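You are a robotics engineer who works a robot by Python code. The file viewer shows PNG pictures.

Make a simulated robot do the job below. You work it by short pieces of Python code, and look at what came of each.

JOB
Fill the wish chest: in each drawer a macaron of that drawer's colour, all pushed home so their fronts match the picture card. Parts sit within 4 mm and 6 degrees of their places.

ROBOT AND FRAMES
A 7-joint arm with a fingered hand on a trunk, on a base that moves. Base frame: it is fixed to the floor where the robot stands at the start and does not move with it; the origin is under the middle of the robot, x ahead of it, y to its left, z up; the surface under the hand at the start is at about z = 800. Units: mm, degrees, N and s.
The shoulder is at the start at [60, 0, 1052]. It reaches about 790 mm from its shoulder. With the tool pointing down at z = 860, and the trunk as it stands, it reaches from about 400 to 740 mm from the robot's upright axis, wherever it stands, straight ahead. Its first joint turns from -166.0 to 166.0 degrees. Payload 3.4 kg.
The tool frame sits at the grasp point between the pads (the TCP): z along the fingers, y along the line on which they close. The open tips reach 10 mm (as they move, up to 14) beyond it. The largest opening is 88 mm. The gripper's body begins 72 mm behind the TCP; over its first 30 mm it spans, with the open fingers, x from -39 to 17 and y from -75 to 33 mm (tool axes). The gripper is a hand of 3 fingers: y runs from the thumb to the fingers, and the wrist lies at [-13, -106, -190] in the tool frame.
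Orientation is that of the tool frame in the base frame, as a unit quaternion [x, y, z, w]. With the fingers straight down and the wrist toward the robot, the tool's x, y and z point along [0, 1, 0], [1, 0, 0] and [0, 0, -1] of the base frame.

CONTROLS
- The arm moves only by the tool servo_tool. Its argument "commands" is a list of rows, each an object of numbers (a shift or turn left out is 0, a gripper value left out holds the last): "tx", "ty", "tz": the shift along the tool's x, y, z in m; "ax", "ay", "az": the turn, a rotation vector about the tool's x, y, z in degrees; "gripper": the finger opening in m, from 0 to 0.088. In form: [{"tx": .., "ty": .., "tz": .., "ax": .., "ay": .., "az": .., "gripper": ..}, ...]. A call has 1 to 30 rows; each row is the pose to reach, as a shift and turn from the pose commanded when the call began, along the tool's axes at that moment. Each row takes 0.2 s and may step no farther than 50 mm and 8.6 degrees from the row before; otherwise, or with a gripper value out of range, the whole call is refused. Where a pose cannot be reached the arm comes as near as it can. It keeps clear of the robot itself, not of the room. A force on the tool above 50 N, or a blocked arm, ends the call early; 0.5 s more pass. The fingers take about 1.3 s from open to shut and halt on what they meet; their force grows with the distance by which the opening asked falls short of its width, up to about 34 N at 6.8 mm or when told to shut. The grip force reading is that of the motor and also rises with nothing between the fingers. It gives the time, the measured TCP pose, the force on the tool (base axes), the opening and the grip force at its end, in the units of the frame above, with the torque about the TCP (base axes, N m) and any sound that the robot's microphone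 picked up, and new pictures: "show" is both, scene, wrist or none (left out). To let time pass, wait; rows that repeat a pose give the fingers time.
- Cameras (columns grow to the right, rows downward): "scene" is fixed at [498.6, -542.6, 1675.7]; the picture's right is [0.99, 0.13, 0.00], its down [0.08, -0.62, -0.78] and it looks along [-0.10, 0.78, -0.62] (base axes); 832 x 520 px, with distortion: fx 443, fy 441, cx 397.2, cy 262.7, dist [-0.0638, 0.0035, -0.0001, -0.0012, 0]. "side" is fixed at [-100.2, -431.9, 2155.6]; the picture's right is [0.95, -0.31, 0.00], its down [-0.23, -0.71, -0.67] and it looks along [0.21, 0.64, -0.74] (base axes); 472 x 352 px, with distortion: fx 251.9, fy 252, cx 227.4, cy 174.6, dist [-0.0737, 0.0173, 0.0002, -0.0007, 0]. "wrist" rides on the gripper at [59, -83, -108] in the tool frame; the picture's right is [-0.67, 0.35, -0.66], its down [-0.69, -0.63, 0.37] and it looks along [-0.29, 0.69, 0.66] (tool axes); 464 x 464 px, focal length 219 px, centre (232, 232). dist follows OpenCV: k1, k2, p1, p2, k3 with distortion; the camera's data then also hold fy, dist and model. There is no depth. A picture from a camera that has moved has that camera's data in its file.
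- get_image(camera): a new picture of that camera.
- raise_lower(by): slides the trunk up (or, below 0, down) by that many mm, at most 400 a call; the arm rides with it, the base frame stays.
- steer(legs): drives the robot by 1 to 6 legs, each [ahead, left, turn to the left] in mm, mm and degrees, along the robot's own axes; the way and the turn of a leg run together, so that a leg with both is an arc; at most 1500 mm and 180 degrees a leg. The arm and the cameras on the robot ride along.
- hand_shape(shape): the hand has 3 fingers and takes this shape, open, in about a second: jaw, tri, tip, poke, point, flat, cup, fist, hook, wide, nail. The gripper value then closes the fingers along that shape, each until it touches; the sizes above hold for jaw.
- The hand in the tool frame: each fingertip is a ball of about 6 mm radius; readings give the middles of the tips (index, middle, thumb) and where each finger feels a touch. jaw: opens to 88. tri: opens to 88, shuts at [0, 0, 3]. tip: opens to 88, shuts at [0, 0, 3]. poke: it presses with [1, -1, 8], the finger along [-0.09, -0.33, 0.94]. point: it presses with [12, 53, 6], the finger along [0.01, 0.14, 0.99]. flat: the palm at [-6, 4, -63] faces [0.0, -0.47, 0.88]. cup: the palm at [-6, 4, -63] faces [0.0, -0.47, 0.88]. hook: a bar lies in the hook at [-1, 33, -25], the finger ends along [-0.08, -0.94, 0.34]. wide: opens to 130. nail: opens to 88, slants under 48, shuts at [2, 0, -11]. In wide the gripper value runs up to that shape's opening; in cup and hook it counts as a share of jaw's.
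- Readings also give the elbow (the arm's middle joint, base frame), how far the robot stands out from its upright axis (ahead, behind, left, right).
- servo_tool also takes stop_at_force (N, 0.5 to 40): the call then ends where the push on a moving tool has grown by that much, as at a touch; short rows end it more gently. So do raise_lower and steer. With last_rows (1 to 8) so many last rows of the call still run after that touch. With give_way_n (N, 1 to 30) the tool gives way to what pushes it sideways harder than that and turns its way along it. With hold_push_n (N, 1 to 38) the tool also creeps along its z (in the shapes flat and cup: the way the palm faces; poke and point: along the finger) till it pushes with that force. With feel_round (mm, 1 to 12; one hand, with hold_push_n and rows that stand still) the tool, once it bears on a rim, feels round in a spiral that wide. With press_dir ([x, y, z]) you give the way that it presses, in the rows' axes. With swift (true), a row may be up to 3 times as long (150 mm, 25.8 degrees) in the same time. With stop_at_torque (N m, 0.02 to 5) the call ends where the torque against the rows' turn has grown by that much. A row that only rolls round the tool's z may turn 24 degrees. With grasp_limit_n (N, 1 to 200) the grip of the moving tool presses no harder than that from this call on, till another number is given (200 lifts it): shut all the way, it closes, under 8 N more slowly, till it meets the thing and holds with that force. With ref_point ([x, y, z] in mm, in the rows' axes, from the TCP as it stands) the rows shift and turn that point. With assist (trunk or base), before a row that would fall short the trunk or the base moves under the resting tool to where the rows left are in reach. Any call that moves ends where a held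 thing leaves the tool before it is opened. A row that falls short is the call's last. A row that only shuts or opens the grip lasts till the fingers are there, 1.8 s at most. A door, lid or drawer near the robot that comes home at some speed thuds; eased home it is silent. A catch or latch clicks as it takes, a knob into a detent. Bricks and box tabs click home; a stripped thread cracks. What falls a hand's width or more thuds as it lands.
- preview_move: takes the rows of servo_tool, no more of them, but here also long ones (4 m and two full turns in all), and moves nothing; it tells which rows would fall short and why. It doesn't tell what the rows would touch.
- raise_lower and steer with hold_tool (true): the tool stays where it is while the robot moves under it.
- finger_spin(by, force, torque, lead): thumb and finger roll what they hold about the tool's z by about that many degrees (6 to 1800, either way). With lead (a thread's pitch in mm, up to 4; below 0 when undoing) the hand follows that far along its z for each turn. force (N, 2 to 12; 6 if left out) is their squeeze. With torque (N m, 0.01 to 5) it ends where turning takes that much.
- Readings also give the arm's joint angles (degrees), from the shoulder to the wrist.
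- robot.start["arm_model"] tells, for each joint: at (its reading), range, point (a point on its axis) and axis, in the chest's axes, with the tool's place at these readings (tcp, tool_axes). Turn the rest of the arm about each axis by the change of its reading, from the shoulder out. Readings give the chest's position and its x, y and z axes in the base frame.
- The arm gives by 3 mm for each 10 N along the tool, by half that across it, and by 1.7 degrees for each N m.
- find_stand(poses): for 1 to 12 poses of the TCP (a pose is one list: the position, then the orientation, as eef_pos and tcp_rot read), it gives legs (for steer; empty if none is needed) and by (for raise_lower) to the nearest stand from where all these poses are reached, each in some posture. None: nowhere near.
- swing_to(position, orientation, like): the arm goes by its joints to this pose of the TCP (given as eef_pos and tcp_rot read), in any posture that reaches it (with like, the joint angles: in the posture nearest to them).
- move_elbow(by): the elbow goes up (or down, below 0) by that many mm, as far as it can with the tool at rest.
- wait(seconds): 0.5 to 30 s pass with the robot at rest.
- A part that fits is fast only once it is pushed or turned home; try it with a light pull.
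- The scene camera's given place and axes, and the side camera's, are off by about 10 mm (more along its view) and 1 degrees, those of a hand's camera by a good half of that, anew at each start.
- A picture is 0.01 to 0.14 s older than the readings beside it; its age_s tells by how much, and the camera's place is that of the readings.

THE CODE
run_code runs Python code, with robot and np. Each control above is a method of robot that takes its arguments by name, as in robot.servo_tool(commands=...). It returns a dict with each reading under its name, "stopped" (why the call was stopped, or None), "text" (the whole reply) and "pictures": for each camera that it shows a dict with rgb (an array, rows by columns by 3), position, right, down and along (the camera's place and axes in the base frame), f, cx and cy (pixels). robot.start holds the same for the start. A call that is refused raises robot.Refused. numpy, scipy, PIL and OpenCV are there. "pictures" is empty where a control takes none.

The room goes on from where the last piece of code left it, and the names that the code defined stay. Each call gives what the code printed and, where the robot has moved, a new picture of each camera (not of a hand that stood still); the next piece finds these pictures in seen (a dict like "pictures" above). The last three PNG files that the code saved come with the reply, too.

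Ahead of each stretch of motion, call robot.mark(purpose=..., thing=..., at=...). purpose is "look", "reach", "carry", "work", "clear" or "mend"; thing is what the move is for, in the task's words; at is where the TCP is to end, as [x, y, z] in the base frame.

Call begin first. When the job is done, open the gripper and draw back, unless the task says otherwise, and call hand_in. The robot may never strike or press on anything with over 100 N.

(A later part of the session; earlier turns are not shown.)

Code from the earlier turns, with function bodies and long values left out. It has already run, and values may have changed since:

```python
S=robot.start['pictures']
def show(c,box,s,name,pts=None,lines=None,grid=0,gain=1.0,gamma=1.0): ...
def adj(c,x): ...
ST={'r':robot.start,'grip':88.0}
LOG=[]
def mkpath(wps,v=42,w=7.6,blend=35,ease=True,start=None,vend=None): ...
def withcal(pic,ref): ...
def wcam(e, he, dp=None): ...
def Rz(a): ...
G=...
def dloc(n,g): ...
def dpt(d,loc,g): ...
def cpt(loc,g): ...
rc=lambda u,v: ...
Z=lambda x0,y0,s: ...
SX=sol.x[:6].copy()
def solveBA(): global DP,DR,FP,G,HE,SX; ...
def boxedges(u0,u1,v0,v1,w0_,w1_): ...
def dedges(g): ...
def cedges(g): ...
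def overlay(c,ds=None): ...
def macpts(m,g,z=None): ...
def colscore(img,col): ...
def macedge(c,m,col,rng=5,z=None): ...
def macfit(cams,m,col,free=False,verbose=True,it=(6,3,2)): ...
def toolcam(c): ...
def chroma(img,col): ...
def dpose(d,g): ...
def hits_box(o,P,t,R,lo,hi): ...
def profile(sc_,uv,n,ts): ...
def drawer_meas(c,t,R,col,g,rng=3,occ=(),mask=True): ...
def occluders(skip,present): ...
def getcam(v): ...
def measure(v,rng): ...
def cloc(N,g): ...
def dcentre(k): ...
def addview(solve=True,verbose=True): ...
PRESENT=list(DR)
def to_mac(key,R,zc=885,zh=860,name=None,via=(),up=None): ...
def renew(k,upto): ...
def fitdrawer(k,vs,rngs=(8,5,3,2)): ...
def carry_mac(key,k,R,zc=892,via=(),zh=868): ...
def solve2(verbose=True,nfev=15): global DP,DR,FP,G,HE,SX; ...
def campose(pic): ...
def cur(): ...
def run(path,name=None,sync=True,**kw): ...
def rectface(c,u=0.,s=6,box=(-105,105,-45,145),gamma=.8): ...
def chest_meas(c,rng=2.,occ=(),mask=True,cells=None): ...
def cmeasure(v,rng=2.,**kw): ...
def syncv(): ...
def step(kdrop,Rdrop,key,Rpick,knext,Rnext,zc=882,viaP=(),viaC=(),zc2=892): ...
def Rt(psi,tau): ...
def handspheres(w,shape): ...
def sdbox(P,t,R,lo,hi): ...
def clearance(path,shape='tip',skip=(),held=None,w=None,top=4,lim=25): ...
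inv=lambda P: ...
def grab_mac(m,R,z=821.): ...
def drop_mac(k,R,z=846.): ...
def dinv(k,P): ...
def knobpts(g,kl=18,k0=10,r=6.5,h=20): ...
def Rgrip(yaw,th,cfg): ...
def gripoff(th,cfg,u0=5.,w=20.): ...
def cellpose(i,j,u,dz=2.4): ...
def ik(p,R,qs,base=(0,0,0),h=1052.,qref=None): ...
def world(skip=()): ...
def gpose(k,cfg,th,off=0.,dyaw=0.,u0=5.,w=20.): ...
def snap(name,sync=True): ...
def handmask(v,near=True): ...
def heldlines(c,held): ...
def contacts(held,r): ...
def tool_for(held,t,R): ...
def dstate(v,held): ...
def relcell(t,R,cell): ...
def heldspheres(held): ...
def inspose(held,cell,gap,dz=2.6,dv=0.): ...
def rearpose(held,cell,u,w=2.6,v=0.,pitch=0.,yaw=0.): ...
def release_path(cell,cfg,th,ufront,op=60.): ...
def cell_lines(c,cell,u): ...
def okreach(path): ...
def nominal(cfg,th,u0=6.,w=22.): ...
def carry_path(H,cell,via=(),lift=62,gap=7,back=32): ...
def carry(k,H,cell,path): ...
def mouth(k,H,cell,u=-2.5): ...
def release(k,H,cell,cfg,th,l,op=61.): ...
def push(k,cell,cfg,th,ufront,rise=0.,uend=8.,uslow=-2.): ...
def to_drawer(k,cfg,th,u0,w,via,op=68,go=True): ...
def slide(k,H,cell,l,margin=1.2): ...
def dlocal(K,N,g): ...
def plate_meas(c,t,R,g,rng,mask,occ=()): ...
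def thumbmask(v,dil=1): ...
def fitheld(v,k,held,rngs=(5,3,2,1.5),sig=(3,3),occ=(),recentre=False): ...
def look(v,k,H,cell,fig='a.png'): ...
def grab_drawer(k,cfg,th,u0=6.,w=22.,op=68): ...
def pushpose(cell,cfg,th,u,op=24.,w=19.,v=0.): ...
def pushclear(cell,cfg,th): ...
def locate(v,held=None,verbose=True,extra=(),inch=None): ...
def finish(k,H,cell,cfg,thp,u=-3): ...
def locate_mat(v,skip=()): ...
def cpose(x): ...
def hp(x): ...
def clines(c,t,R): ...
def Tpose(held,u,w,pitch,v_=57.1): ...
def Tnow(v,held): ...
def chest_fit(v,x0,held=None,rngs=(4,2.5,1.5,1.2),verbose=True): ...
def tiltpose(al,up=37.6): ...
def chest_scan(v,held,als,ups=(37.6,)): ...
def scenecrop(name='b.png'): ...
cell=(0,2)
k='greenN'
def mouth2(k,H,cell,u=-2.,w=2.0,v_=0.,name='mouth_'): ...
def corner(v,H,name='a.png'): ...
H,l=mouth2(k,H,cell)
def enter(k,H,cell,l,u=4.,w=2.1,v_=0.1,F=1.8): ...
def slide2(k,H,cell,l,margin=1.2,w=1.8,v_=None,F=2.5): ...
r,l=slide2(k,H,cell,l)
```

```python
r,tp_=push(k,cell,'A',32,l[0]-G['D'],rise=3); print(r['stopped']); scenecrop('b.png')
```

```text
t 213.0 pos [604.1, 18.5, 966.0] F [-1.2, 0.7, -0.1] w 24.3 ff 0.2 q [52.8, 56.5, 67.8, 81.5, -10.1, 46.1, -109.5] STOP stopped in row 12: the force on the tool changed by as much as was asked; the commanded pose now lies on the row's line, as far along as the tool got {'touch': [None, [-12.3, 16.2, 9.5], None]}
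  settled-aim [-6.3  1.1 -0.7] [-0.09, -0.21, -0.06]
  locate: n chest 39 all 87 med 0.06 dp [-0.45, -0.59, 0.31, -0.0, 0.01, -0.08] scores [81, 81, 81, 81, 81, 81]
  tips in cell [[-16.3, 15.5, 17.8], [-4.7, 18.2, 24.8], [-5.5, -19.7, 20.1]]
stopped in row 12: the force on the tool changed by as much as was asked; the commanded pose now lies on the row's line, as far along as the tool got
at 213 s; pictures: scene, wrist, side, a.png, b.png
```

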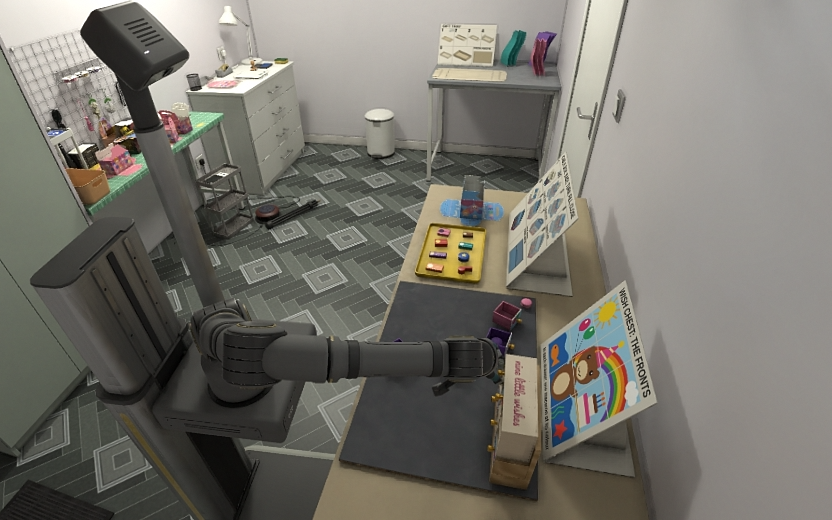

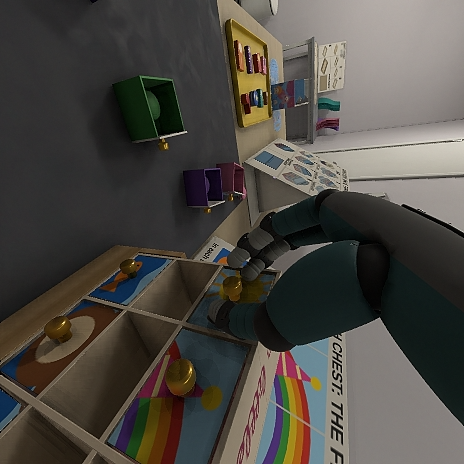

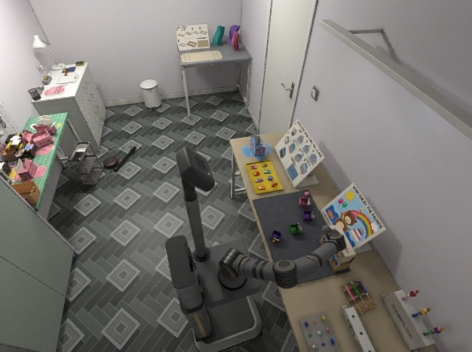

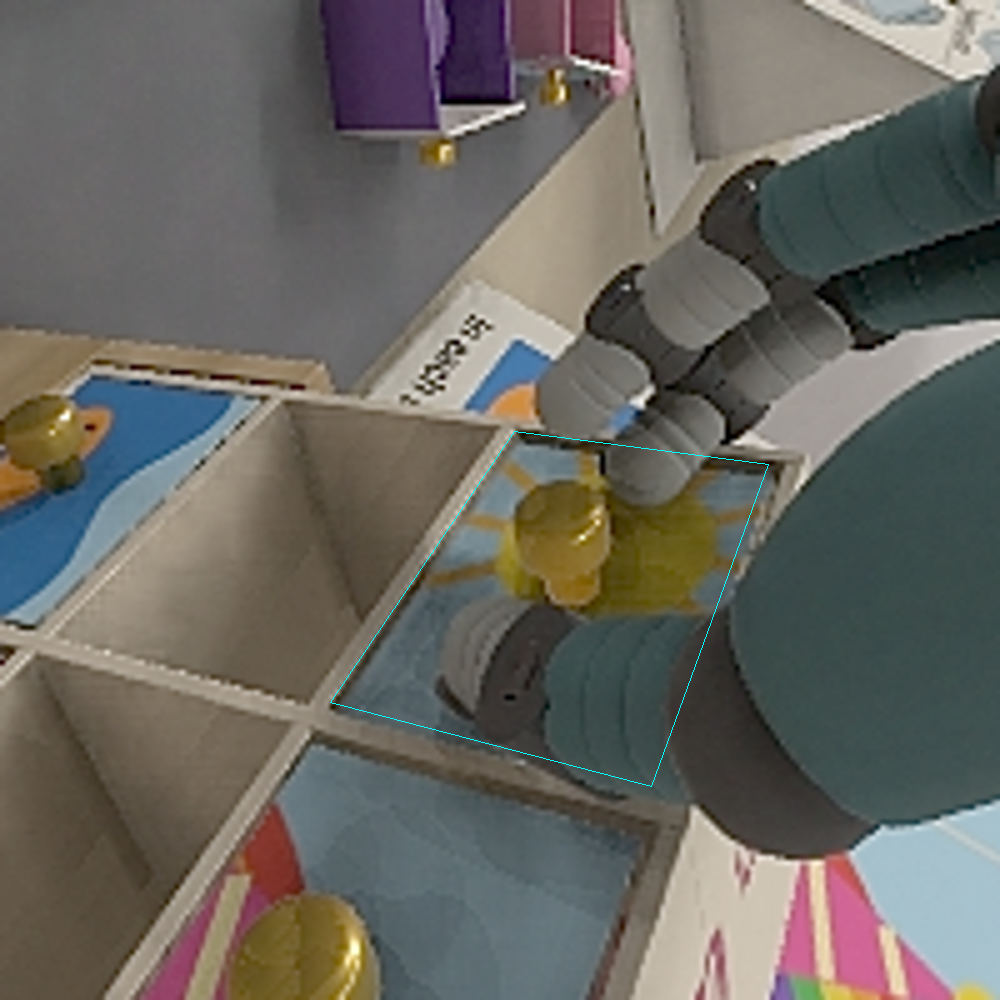

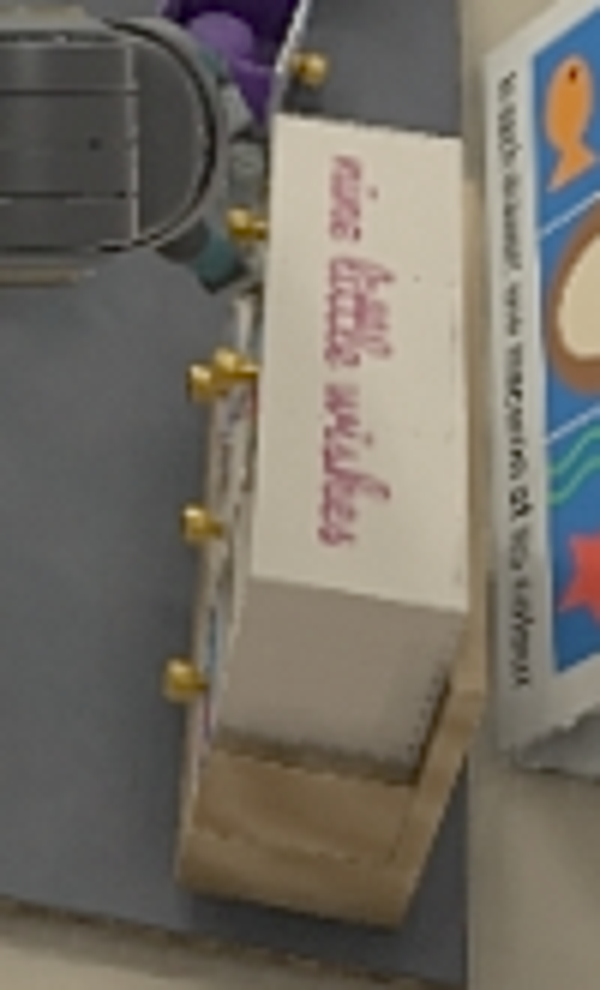

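```python
k='purpL'; cell=(2,2)
s2=withcal(robot.get_image(camera='scene')['pictures']['scene'],adj(S['scene'],SX)); show(s2,(370,285,550,400),6,'b.png',gamma=.7,lines=overlay(s2,PRESENT))
to_drawer(k,'A',33,4,22,[dict(p=[500,40,960],b=40)],go=False)
```

```text
12 [('purpL', 12.0, 'middle', 9)] [('purpL', 7.7, 'thumb', 0), ('mat', 10.8, 'index', 0)]
at 213 s; pictures: scene, wrist, side, b.png
```

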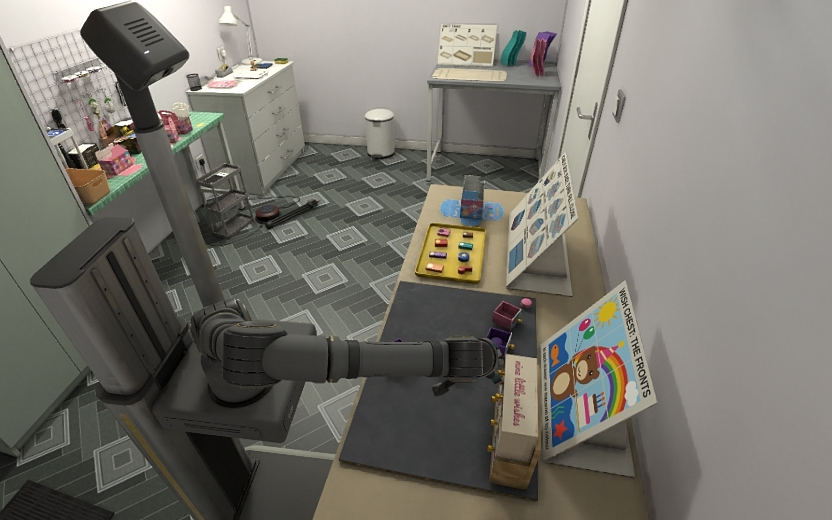

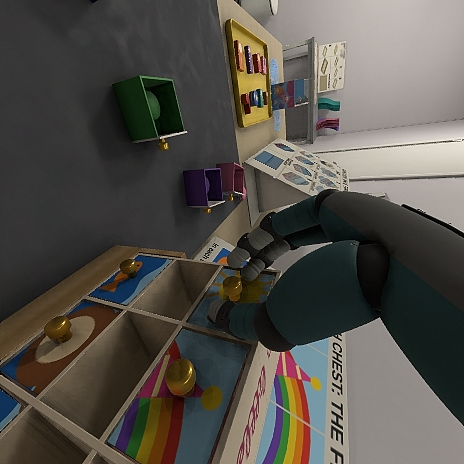

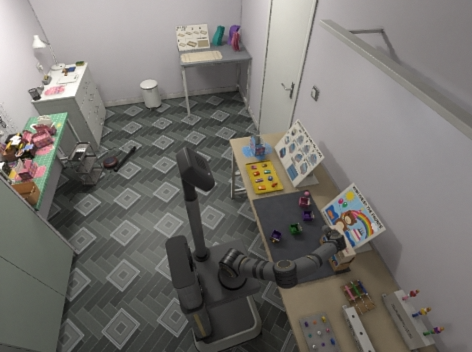

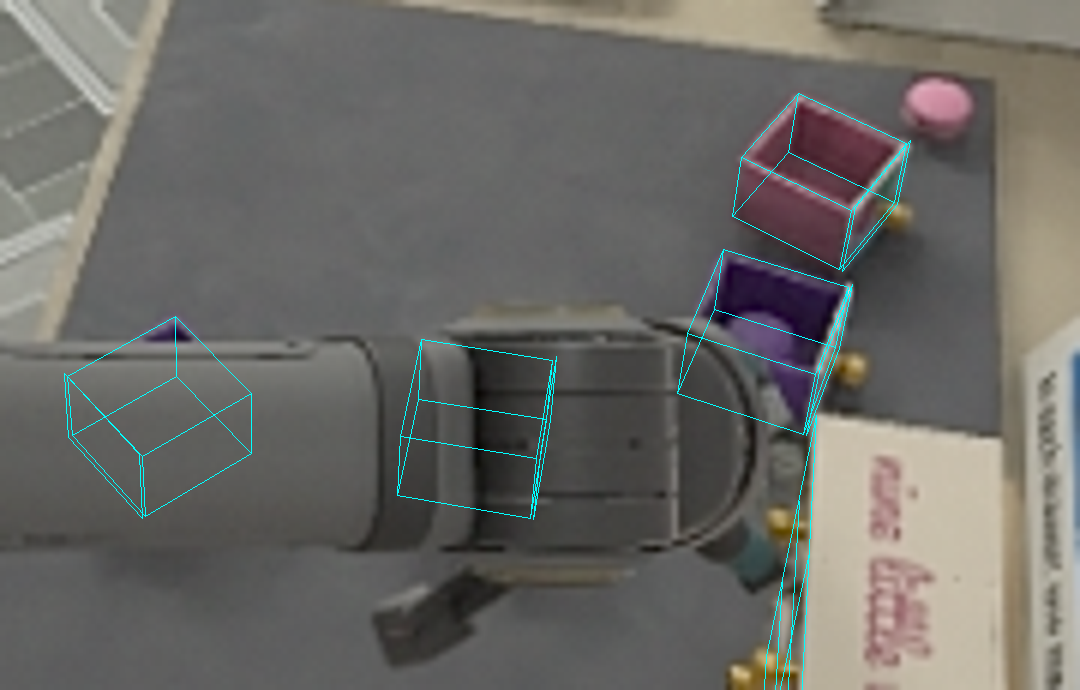

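```python
to_drawer(k,'A',33,4,22,[dict(p=[500,45,962],b=40)])
```

```text
12 [('purpL', 12.0, 'middle', 9)] [('purpL', 7.7, 'thumb', 0), ('mat', 10.8, 'index', 0)]
t 215.8 pos [351.7, 133.1, 858.0] F [-0.1, 0.1, 0.2] w 69.3 ff 0.1 q [71.1, 61.1, 75.4, 132.0, -18.2, 37.7, -131.2]   {}
  settled-aim [-0.4  2.8 -0.2] [-0.09, 0.3, 0.35]
  locate: n chest 0 all 22 med 0.05 dp [0.57, -0.49, 0.03, 0.01, -0.01, -0.02] scores [21, 21, 21, 21, 21, 21]
   purpL [358.9 138.2  42.9] -> [359.2 138.4  43. ] n 19 med 0.06
at 216 s; pictures: scene, wrist, side, a.png
```

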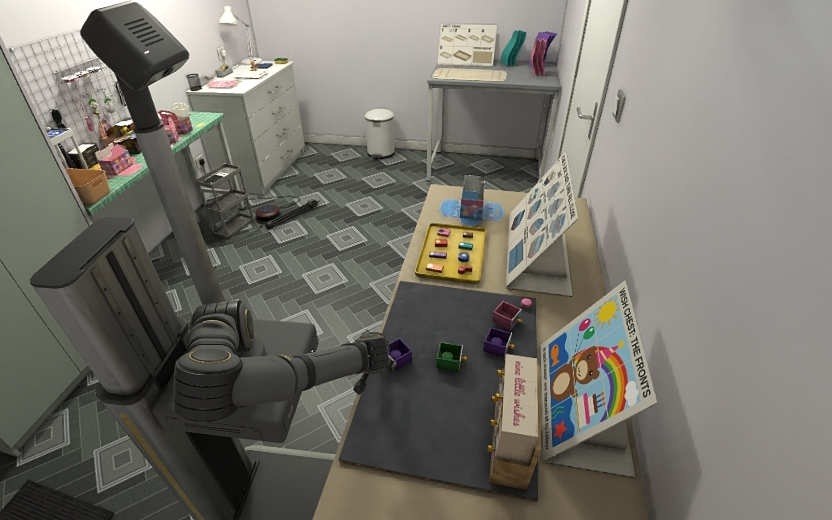

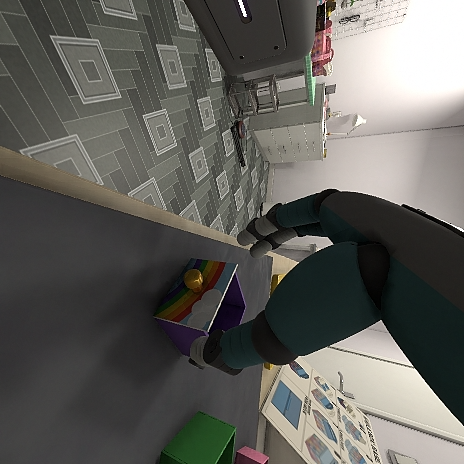

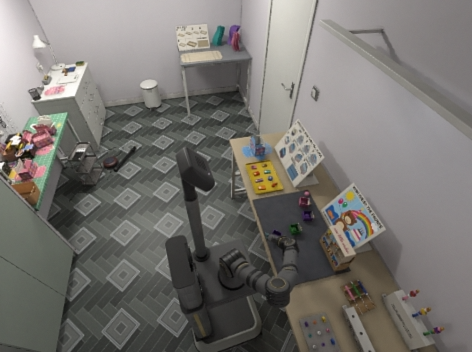

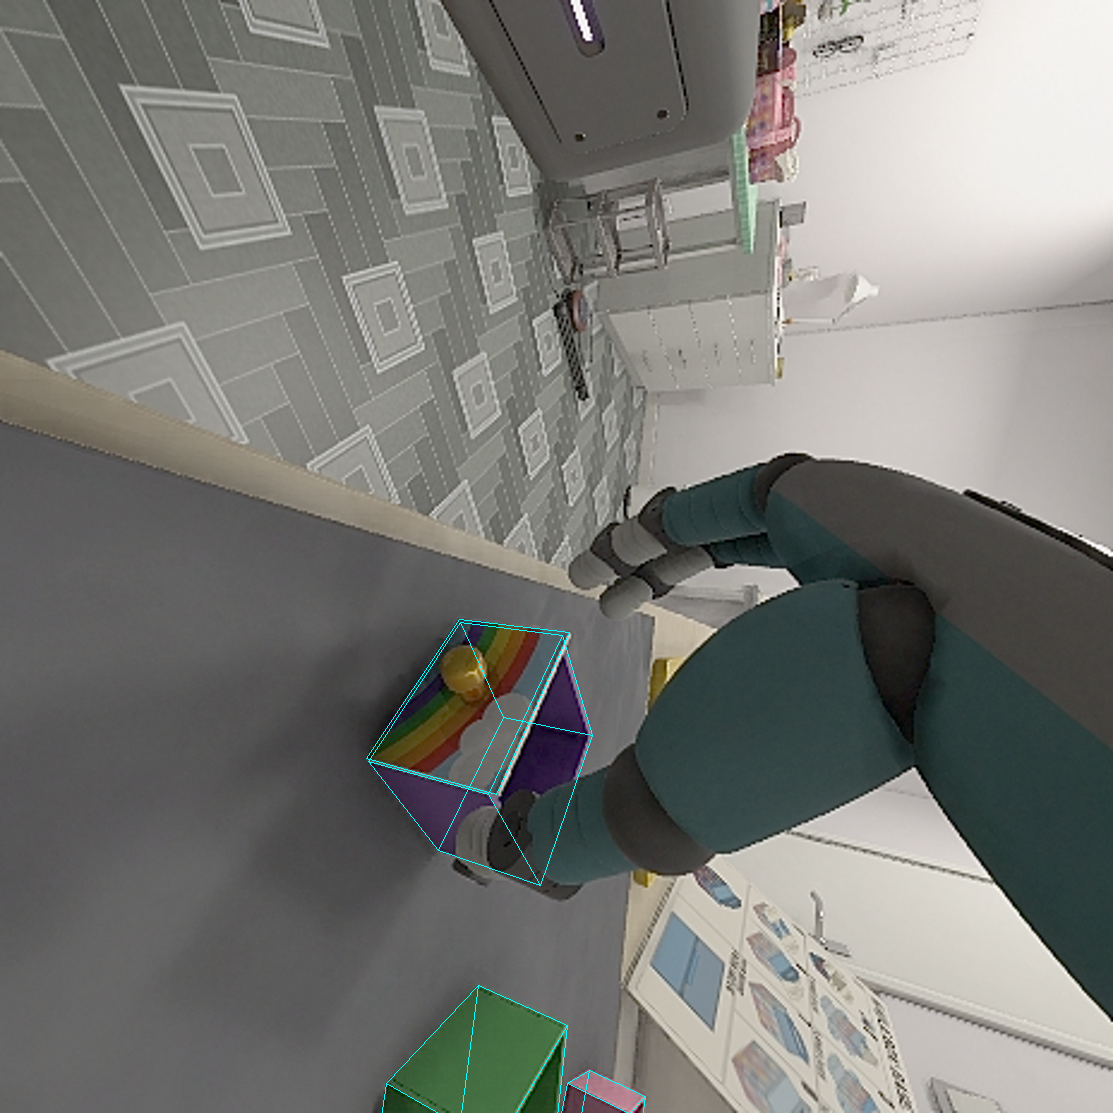

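```python
H,ok=grab_drawer(k,'A',33,u0=4,w=22); print(ok); corner(len(LOG)-1,H)
```

```text
purpL [359.2 138.4  43. ] -> [359.2 138.4  42.9] n 19 med 0.06
[('purpL', 7.0, 'thumb', 0), ('mat', 10.8, 'index', 2)]
t 218.4 pos [364.3, 142.2, 832.3] F [0.7, -0.6, -0.2] w 46.9 ff 7.0 q [65.2, 64.1, 69.9, 128.7, -20.6, 34.4, -132.0]   {'touch': [[5.4, 23.0, 2.9], [-8.5, 23.9, 3.2], [0.3, -27.8, 2.7]]}
  settled-aim [-2.  -2.2  1.7] [-0.0, -0.13, 0.12]
  locate: n chest 0 all 18 med 0.05 dp [0.37, -0.16, -0.47, -0.0, 0.01, 0.01] scores [17, 17, 17, 17, 17, 17]
  held: change [1.06, -0.68, -0.19, -0.49, 0.64, 0.6] sd [0.3, 0.15, 0.11, 0.22, 0.16, 0.18] sd rear v 0.23 n 33 med 0.11
  tips [[3.7, 30.2, 16.9], [15.7, 30.2, 24.7], [5.7, -29.5, 19.7]]
True
at 218 s; pictures: scene, wrist, side, b.png, a.png
```

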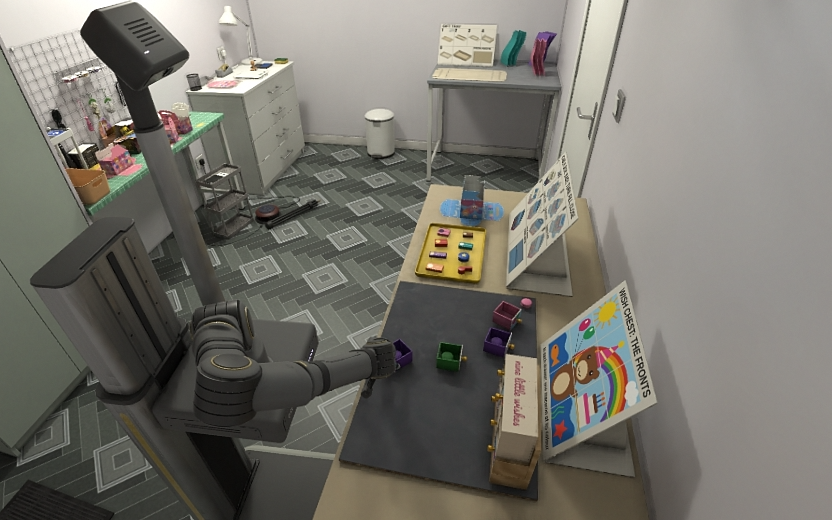

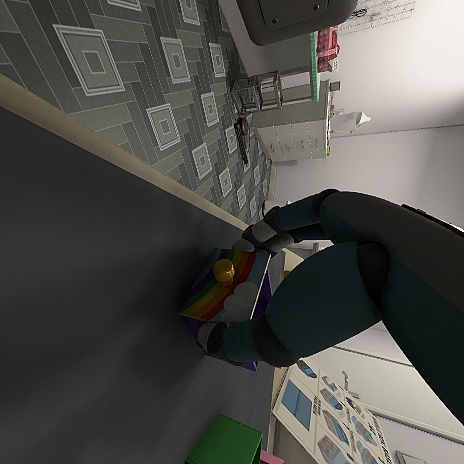

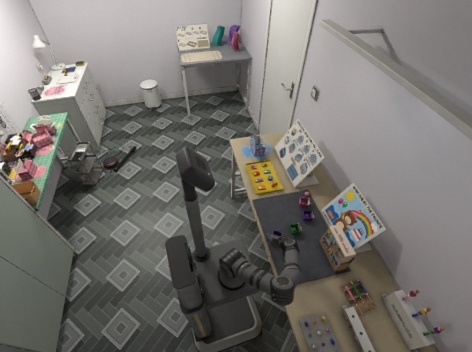

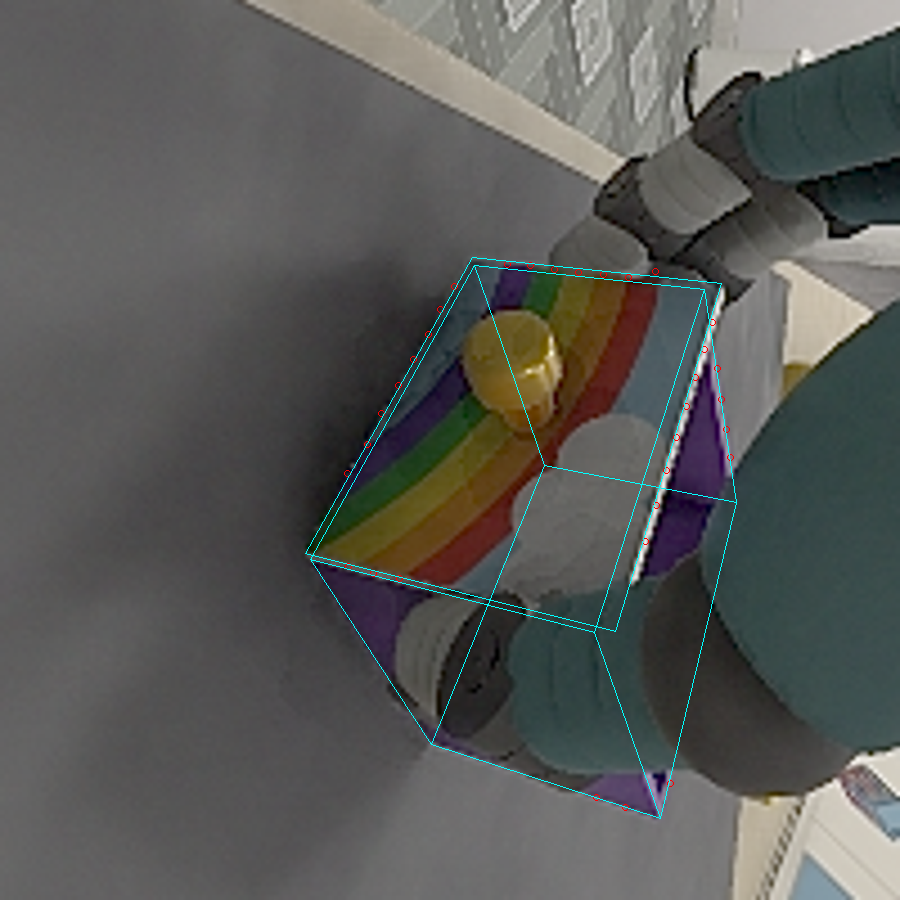

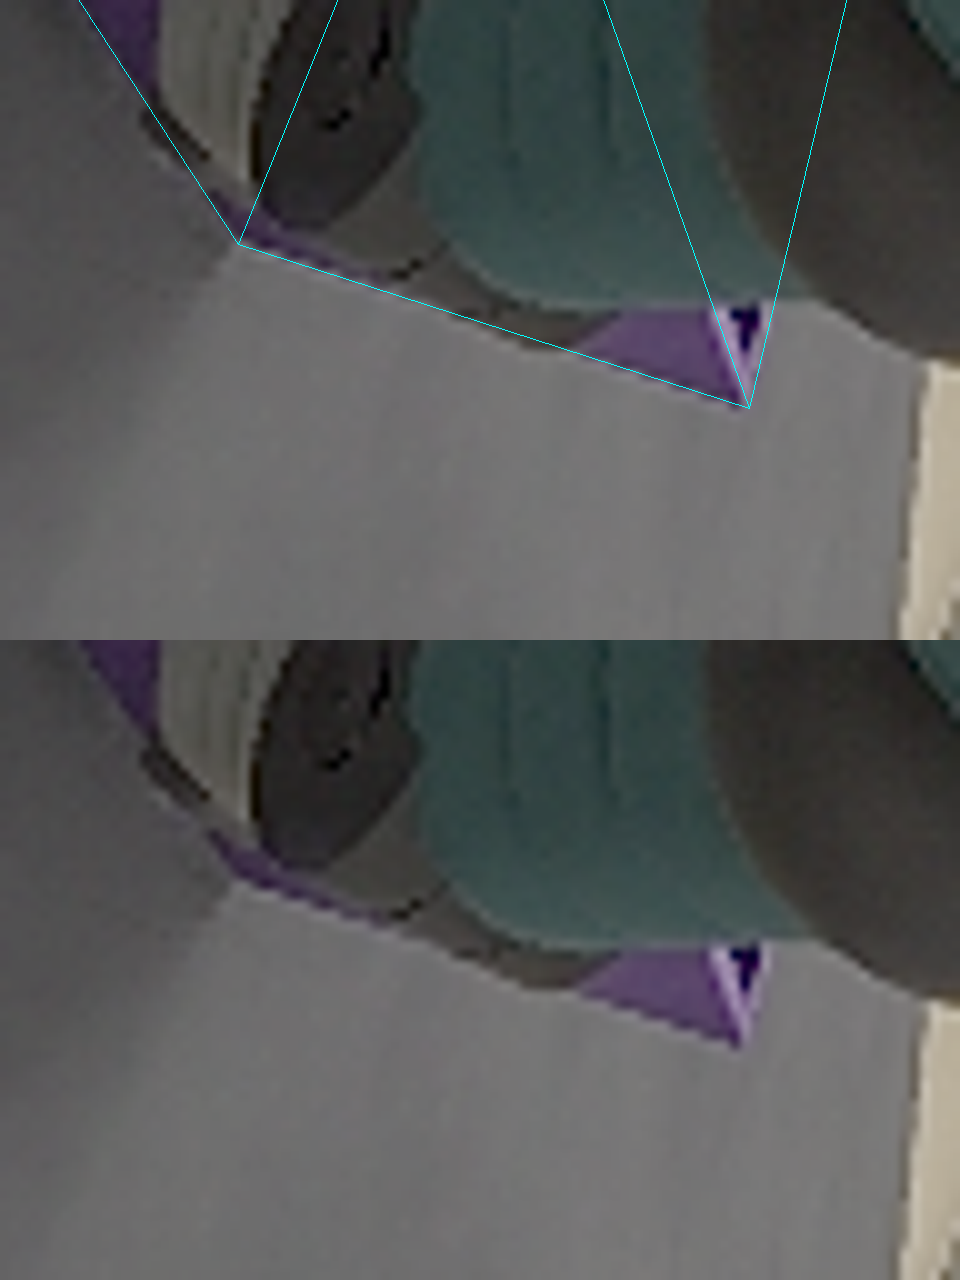

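```python
path=carry_path(H,cell,via=[],lift=70,gap=7,back=40)
res=carry(k,H,cell,path)
if res: H,l=res; corner(len(LOG)-1,H,'b.png')
```

```text
13 [('chest', 7.0, 'held', 11)]
t 221.7 pos [547.5, -88.8, 966.2] F [-0.6, 0.4, -0.5] w 47.6 ff 7.3 q [77.8, 53.2, 74.5, 97.1, -8.5, 41.5, -112.4]   {'touch': [[5.3, 23.0, 3.4], [-8.8, 24.0, 4.0], [-1.2, -28.8, 2.1]]}
  settled-aim [ 0.2 -3.4 -1.9] [-0.11, 0.15, -0.08]
  locate: n chest 19 all 58 med 0.06 dp [0.16, 0.95, 0.38, 0.02, -0.02, -0.03] scores [55, 56, 56, 56, 55, 55]
  held: change [0.69, -0.31, -0.27, 0.19, 1.35, 0.59] sd [0.3, 0.12, 0.11, 0.21, 0.16, 0.13] sd rear v 0.16 n 37 med 0.11
  tips [[2.5, 29.7, 17.1], [15.2, 30.5, 25.0], [6.5, -30.6, 21.1]]
  rear-bottom centre in cell (u,v,w) [-6.27, -2.35, -0.34] front [-61.88, -2.81, 1.09] yaw,pitch,roll [0.47, 1.47, 0.1]
at 222 s; pictures: scene, wrist, side, a.png, b.png
```

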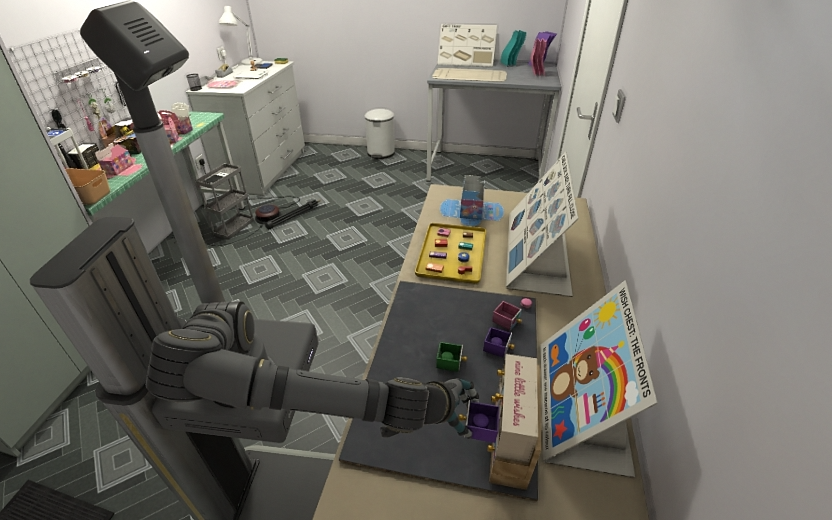

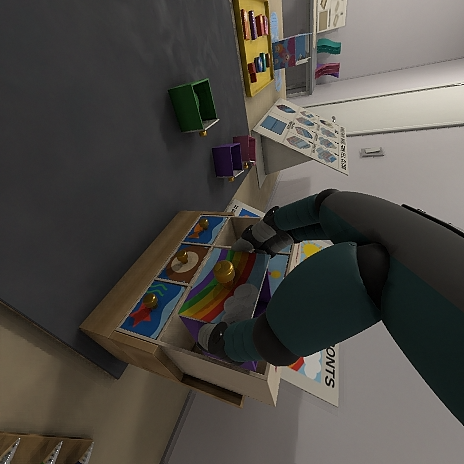

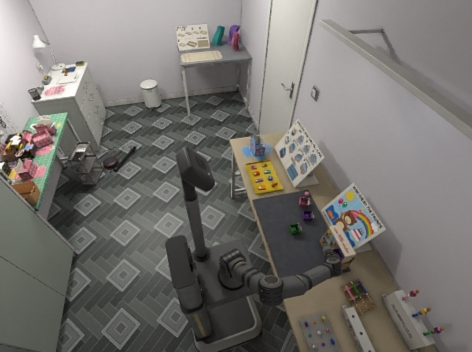

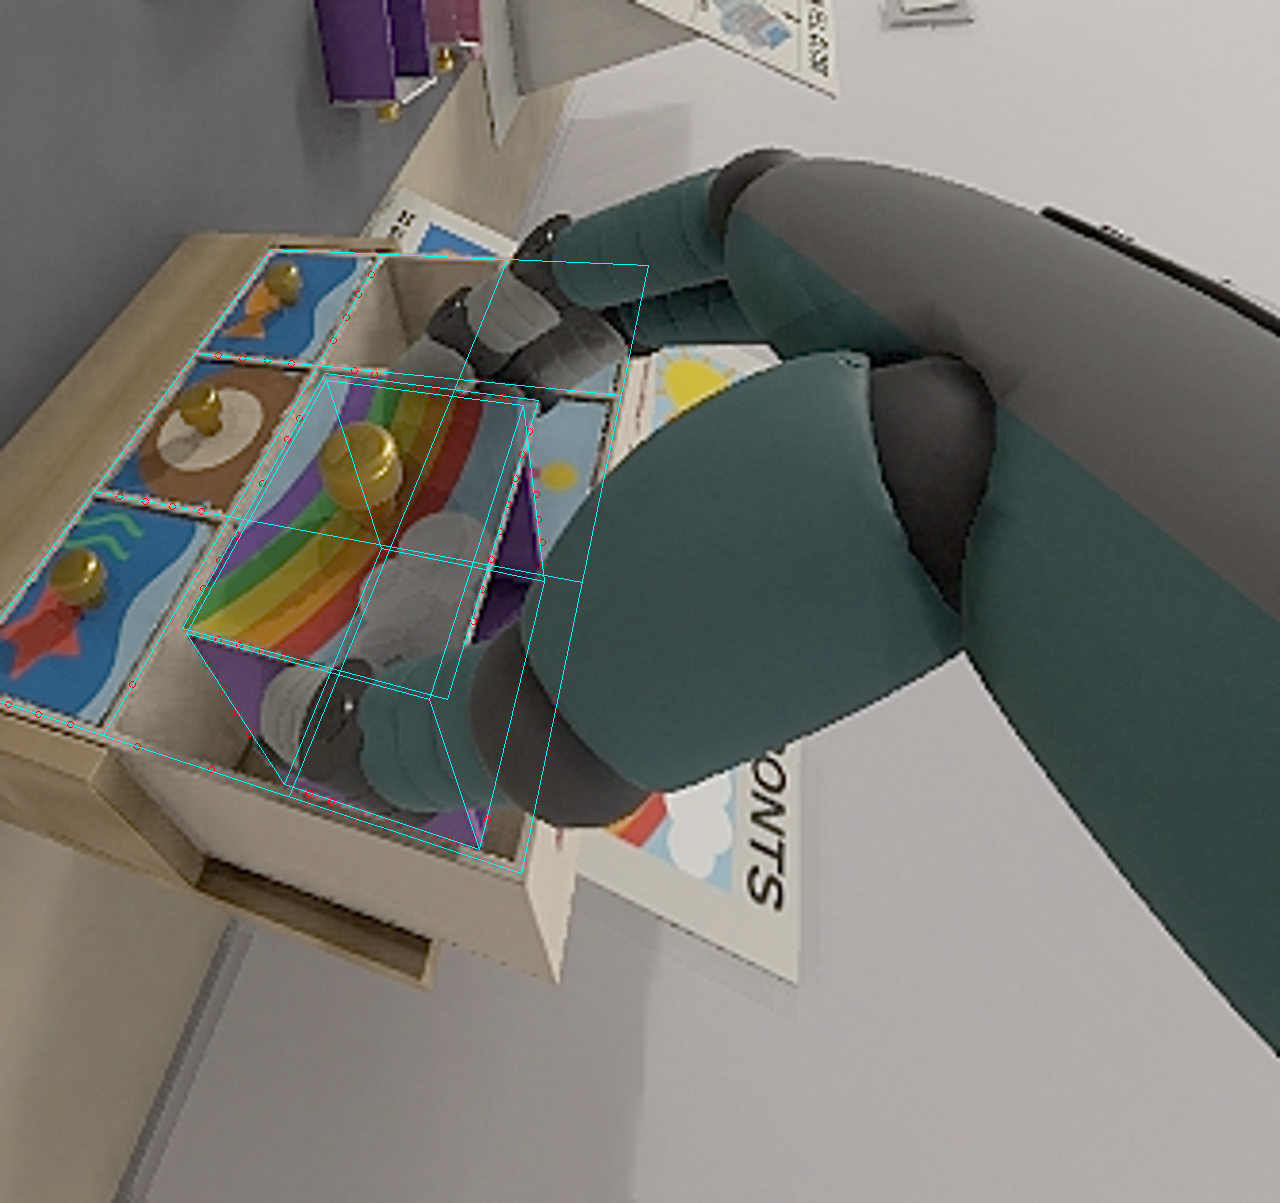

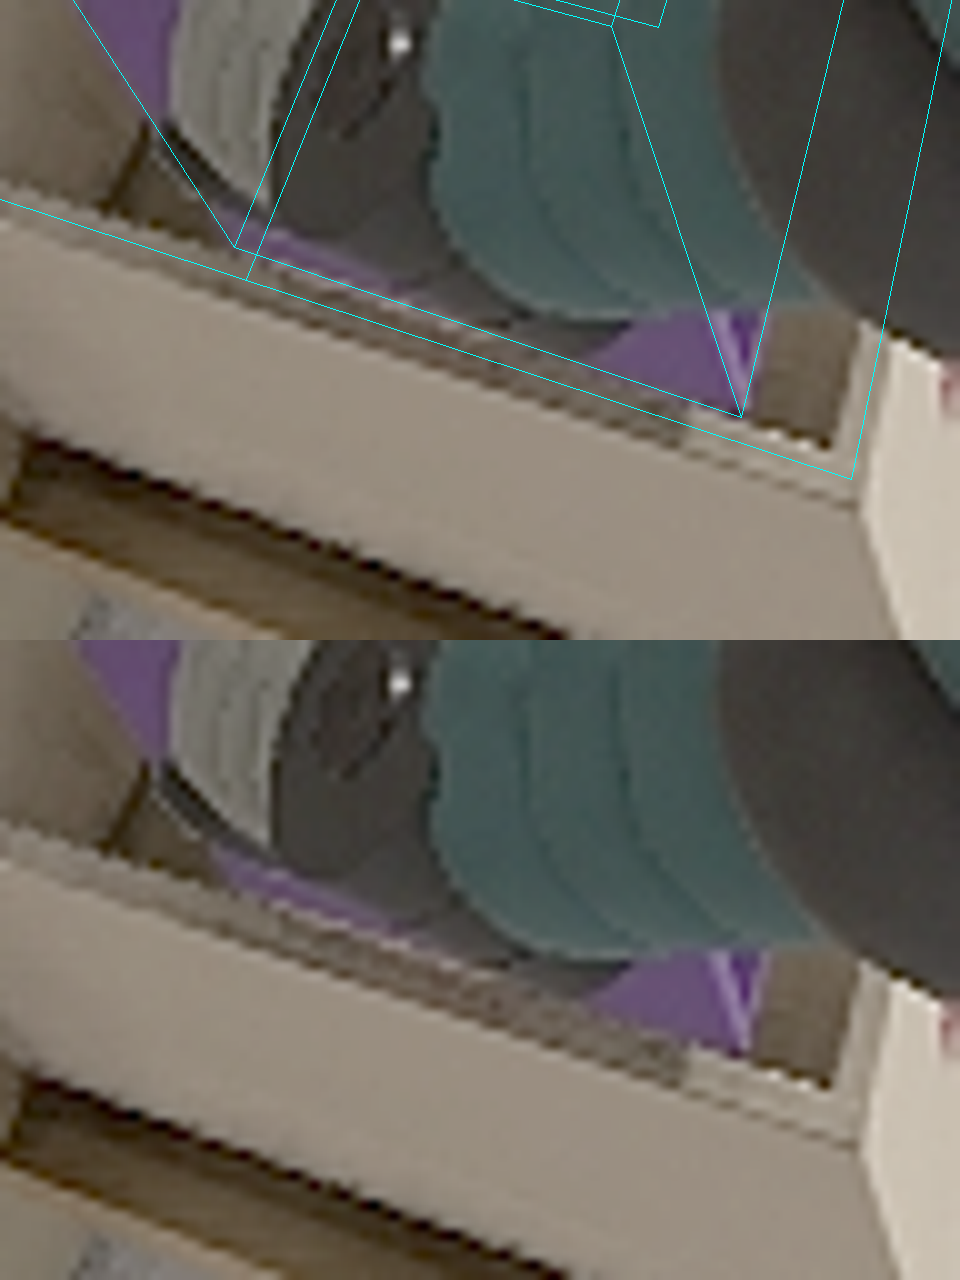

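```python
H,l=mouth2(k,H,cell,u=-2.5,w=2.3)
```

```text
t 222.5 pos [551.5, -86.4, 967.0] F [-0.3, 0.2, -1.4] w 46.1 ff 7.3 q [78.1, 53.3, 75.0, 97.9, -8.3, 39.4, -112.5]   {'touch': [[5.3, 23.3, 3.3], [-9.0, 23.6, 2.5], [0.1, -29.9, 1.9]]}
  settled-aim [1.7 0.5 1.2] [0.38, 0.08, -0.33]
  locate: n chest 25 all 64 med 0.05 dp [-1.2, -0.77, -0.37, 0.02, 0.02, -0.01] scores [61, 61, 62, 61, 61, 61]
  held: change [-0.74, -0.12, 0.17, -0.16, 0.2, -0.49] sd [0.21, 0.1, 0.09, 0.2, 0.16, 0.15] sd rear v 0.17 n 37 med 0.11
  tips [[3.0, 29.8, 17.0], [15.7, 30.7, 24.9], [6.1, -30.9, 20.7]]
  rear-bottom centre in cell (u,v,w) [-2.81, -0.92, 2.94] front [-58.43, -0.11, 3.28] yaw,pitch,roll [-0.83, 0.35, 0.22]
at 223 s; pictures: scene, wrist, side, a.png
```

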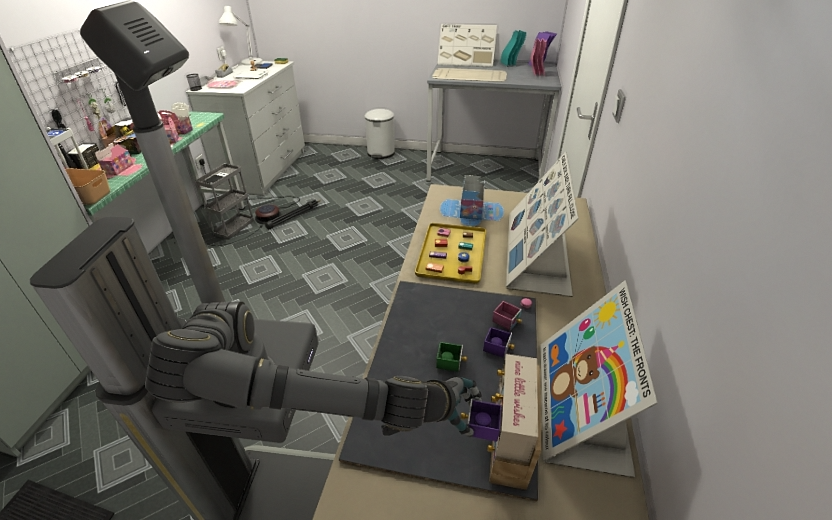

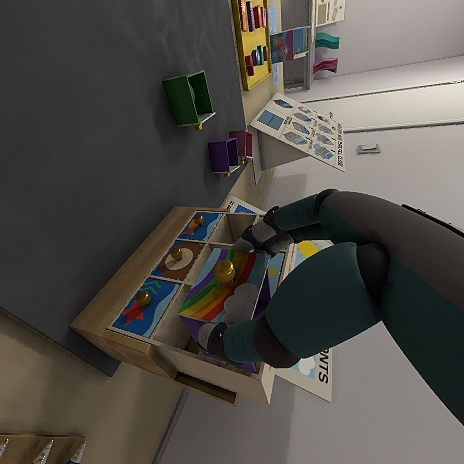

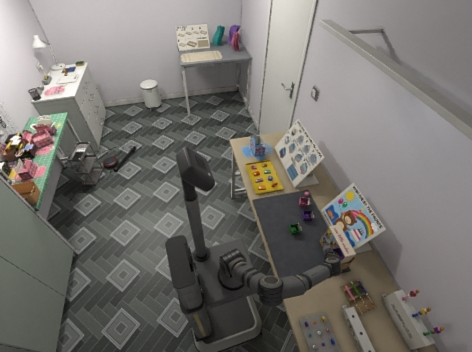

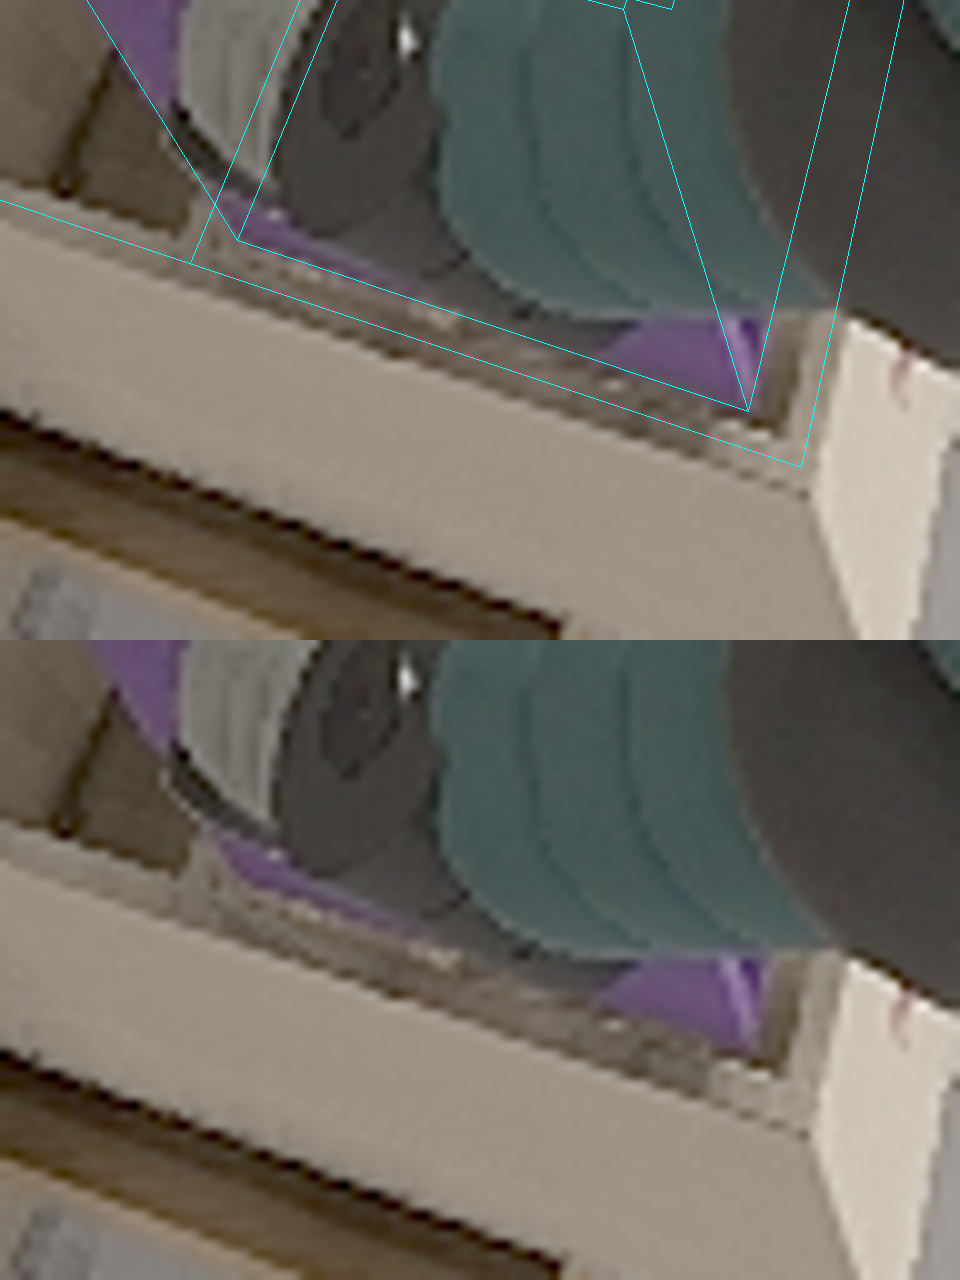

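```python
r,H2,l2=enter(k,H,cell,l,u=5,w=2.3,v_=0.)
l=relcell(*dstate(len(LOG)-1,H),cell); scenecrop('b.png')
```

```text
t 224.6 pos [557.2, -87.8, 966.9] F [0.9, -0.8, -0.7] w 45.9 ff 6.7 q [76.8, 54.3, 74.5, 96.3, -8.9, 39.9, -113.3]   {'touch': [[4.8, 23.4, 2.6], [-9.2, 23.1, 3.5], [0.1, -29.4, 1.8]]}
  settled-aim [-2.   0.4  1. ] [0.01, -0.22, -0.05]
  locate: n chest 30 all 69 med 0.06 dp [0.29, -0.04, -0.83, -0.02, -0.01, -0.01] scores [65, 65, 65, 64, 65, 65]
  held: change [-0.1, -0.07, -0.21, 0.45, 0.28, -0.36] sd [0.19, 0.1, 0.09, 0.2, 0.15, 0.21] sd rear v 0.24 n 35 med 0.09
  tips [[2.9, 29.8, 17.0], [15.5, 30.8, 24.9], [6.4, -30.8, 21.2]]
  rear-bottom centre in cell (u,v,w) [3.16, -0.02, 2.25] front [-52.46, 0.39, 2.31] yaw,pitch,roll [-0.42, 0.06, 0.46]
  rear-bottom centre in cell (u,v,w) [3.36, 0.18, 2.69] front [-52.27, 0.24, 2.47] yaw,pitch,roll [-0.07, -0.22, 0.01]
at 225 s; pictures: scene, wrist, side, a.png, b.png
```

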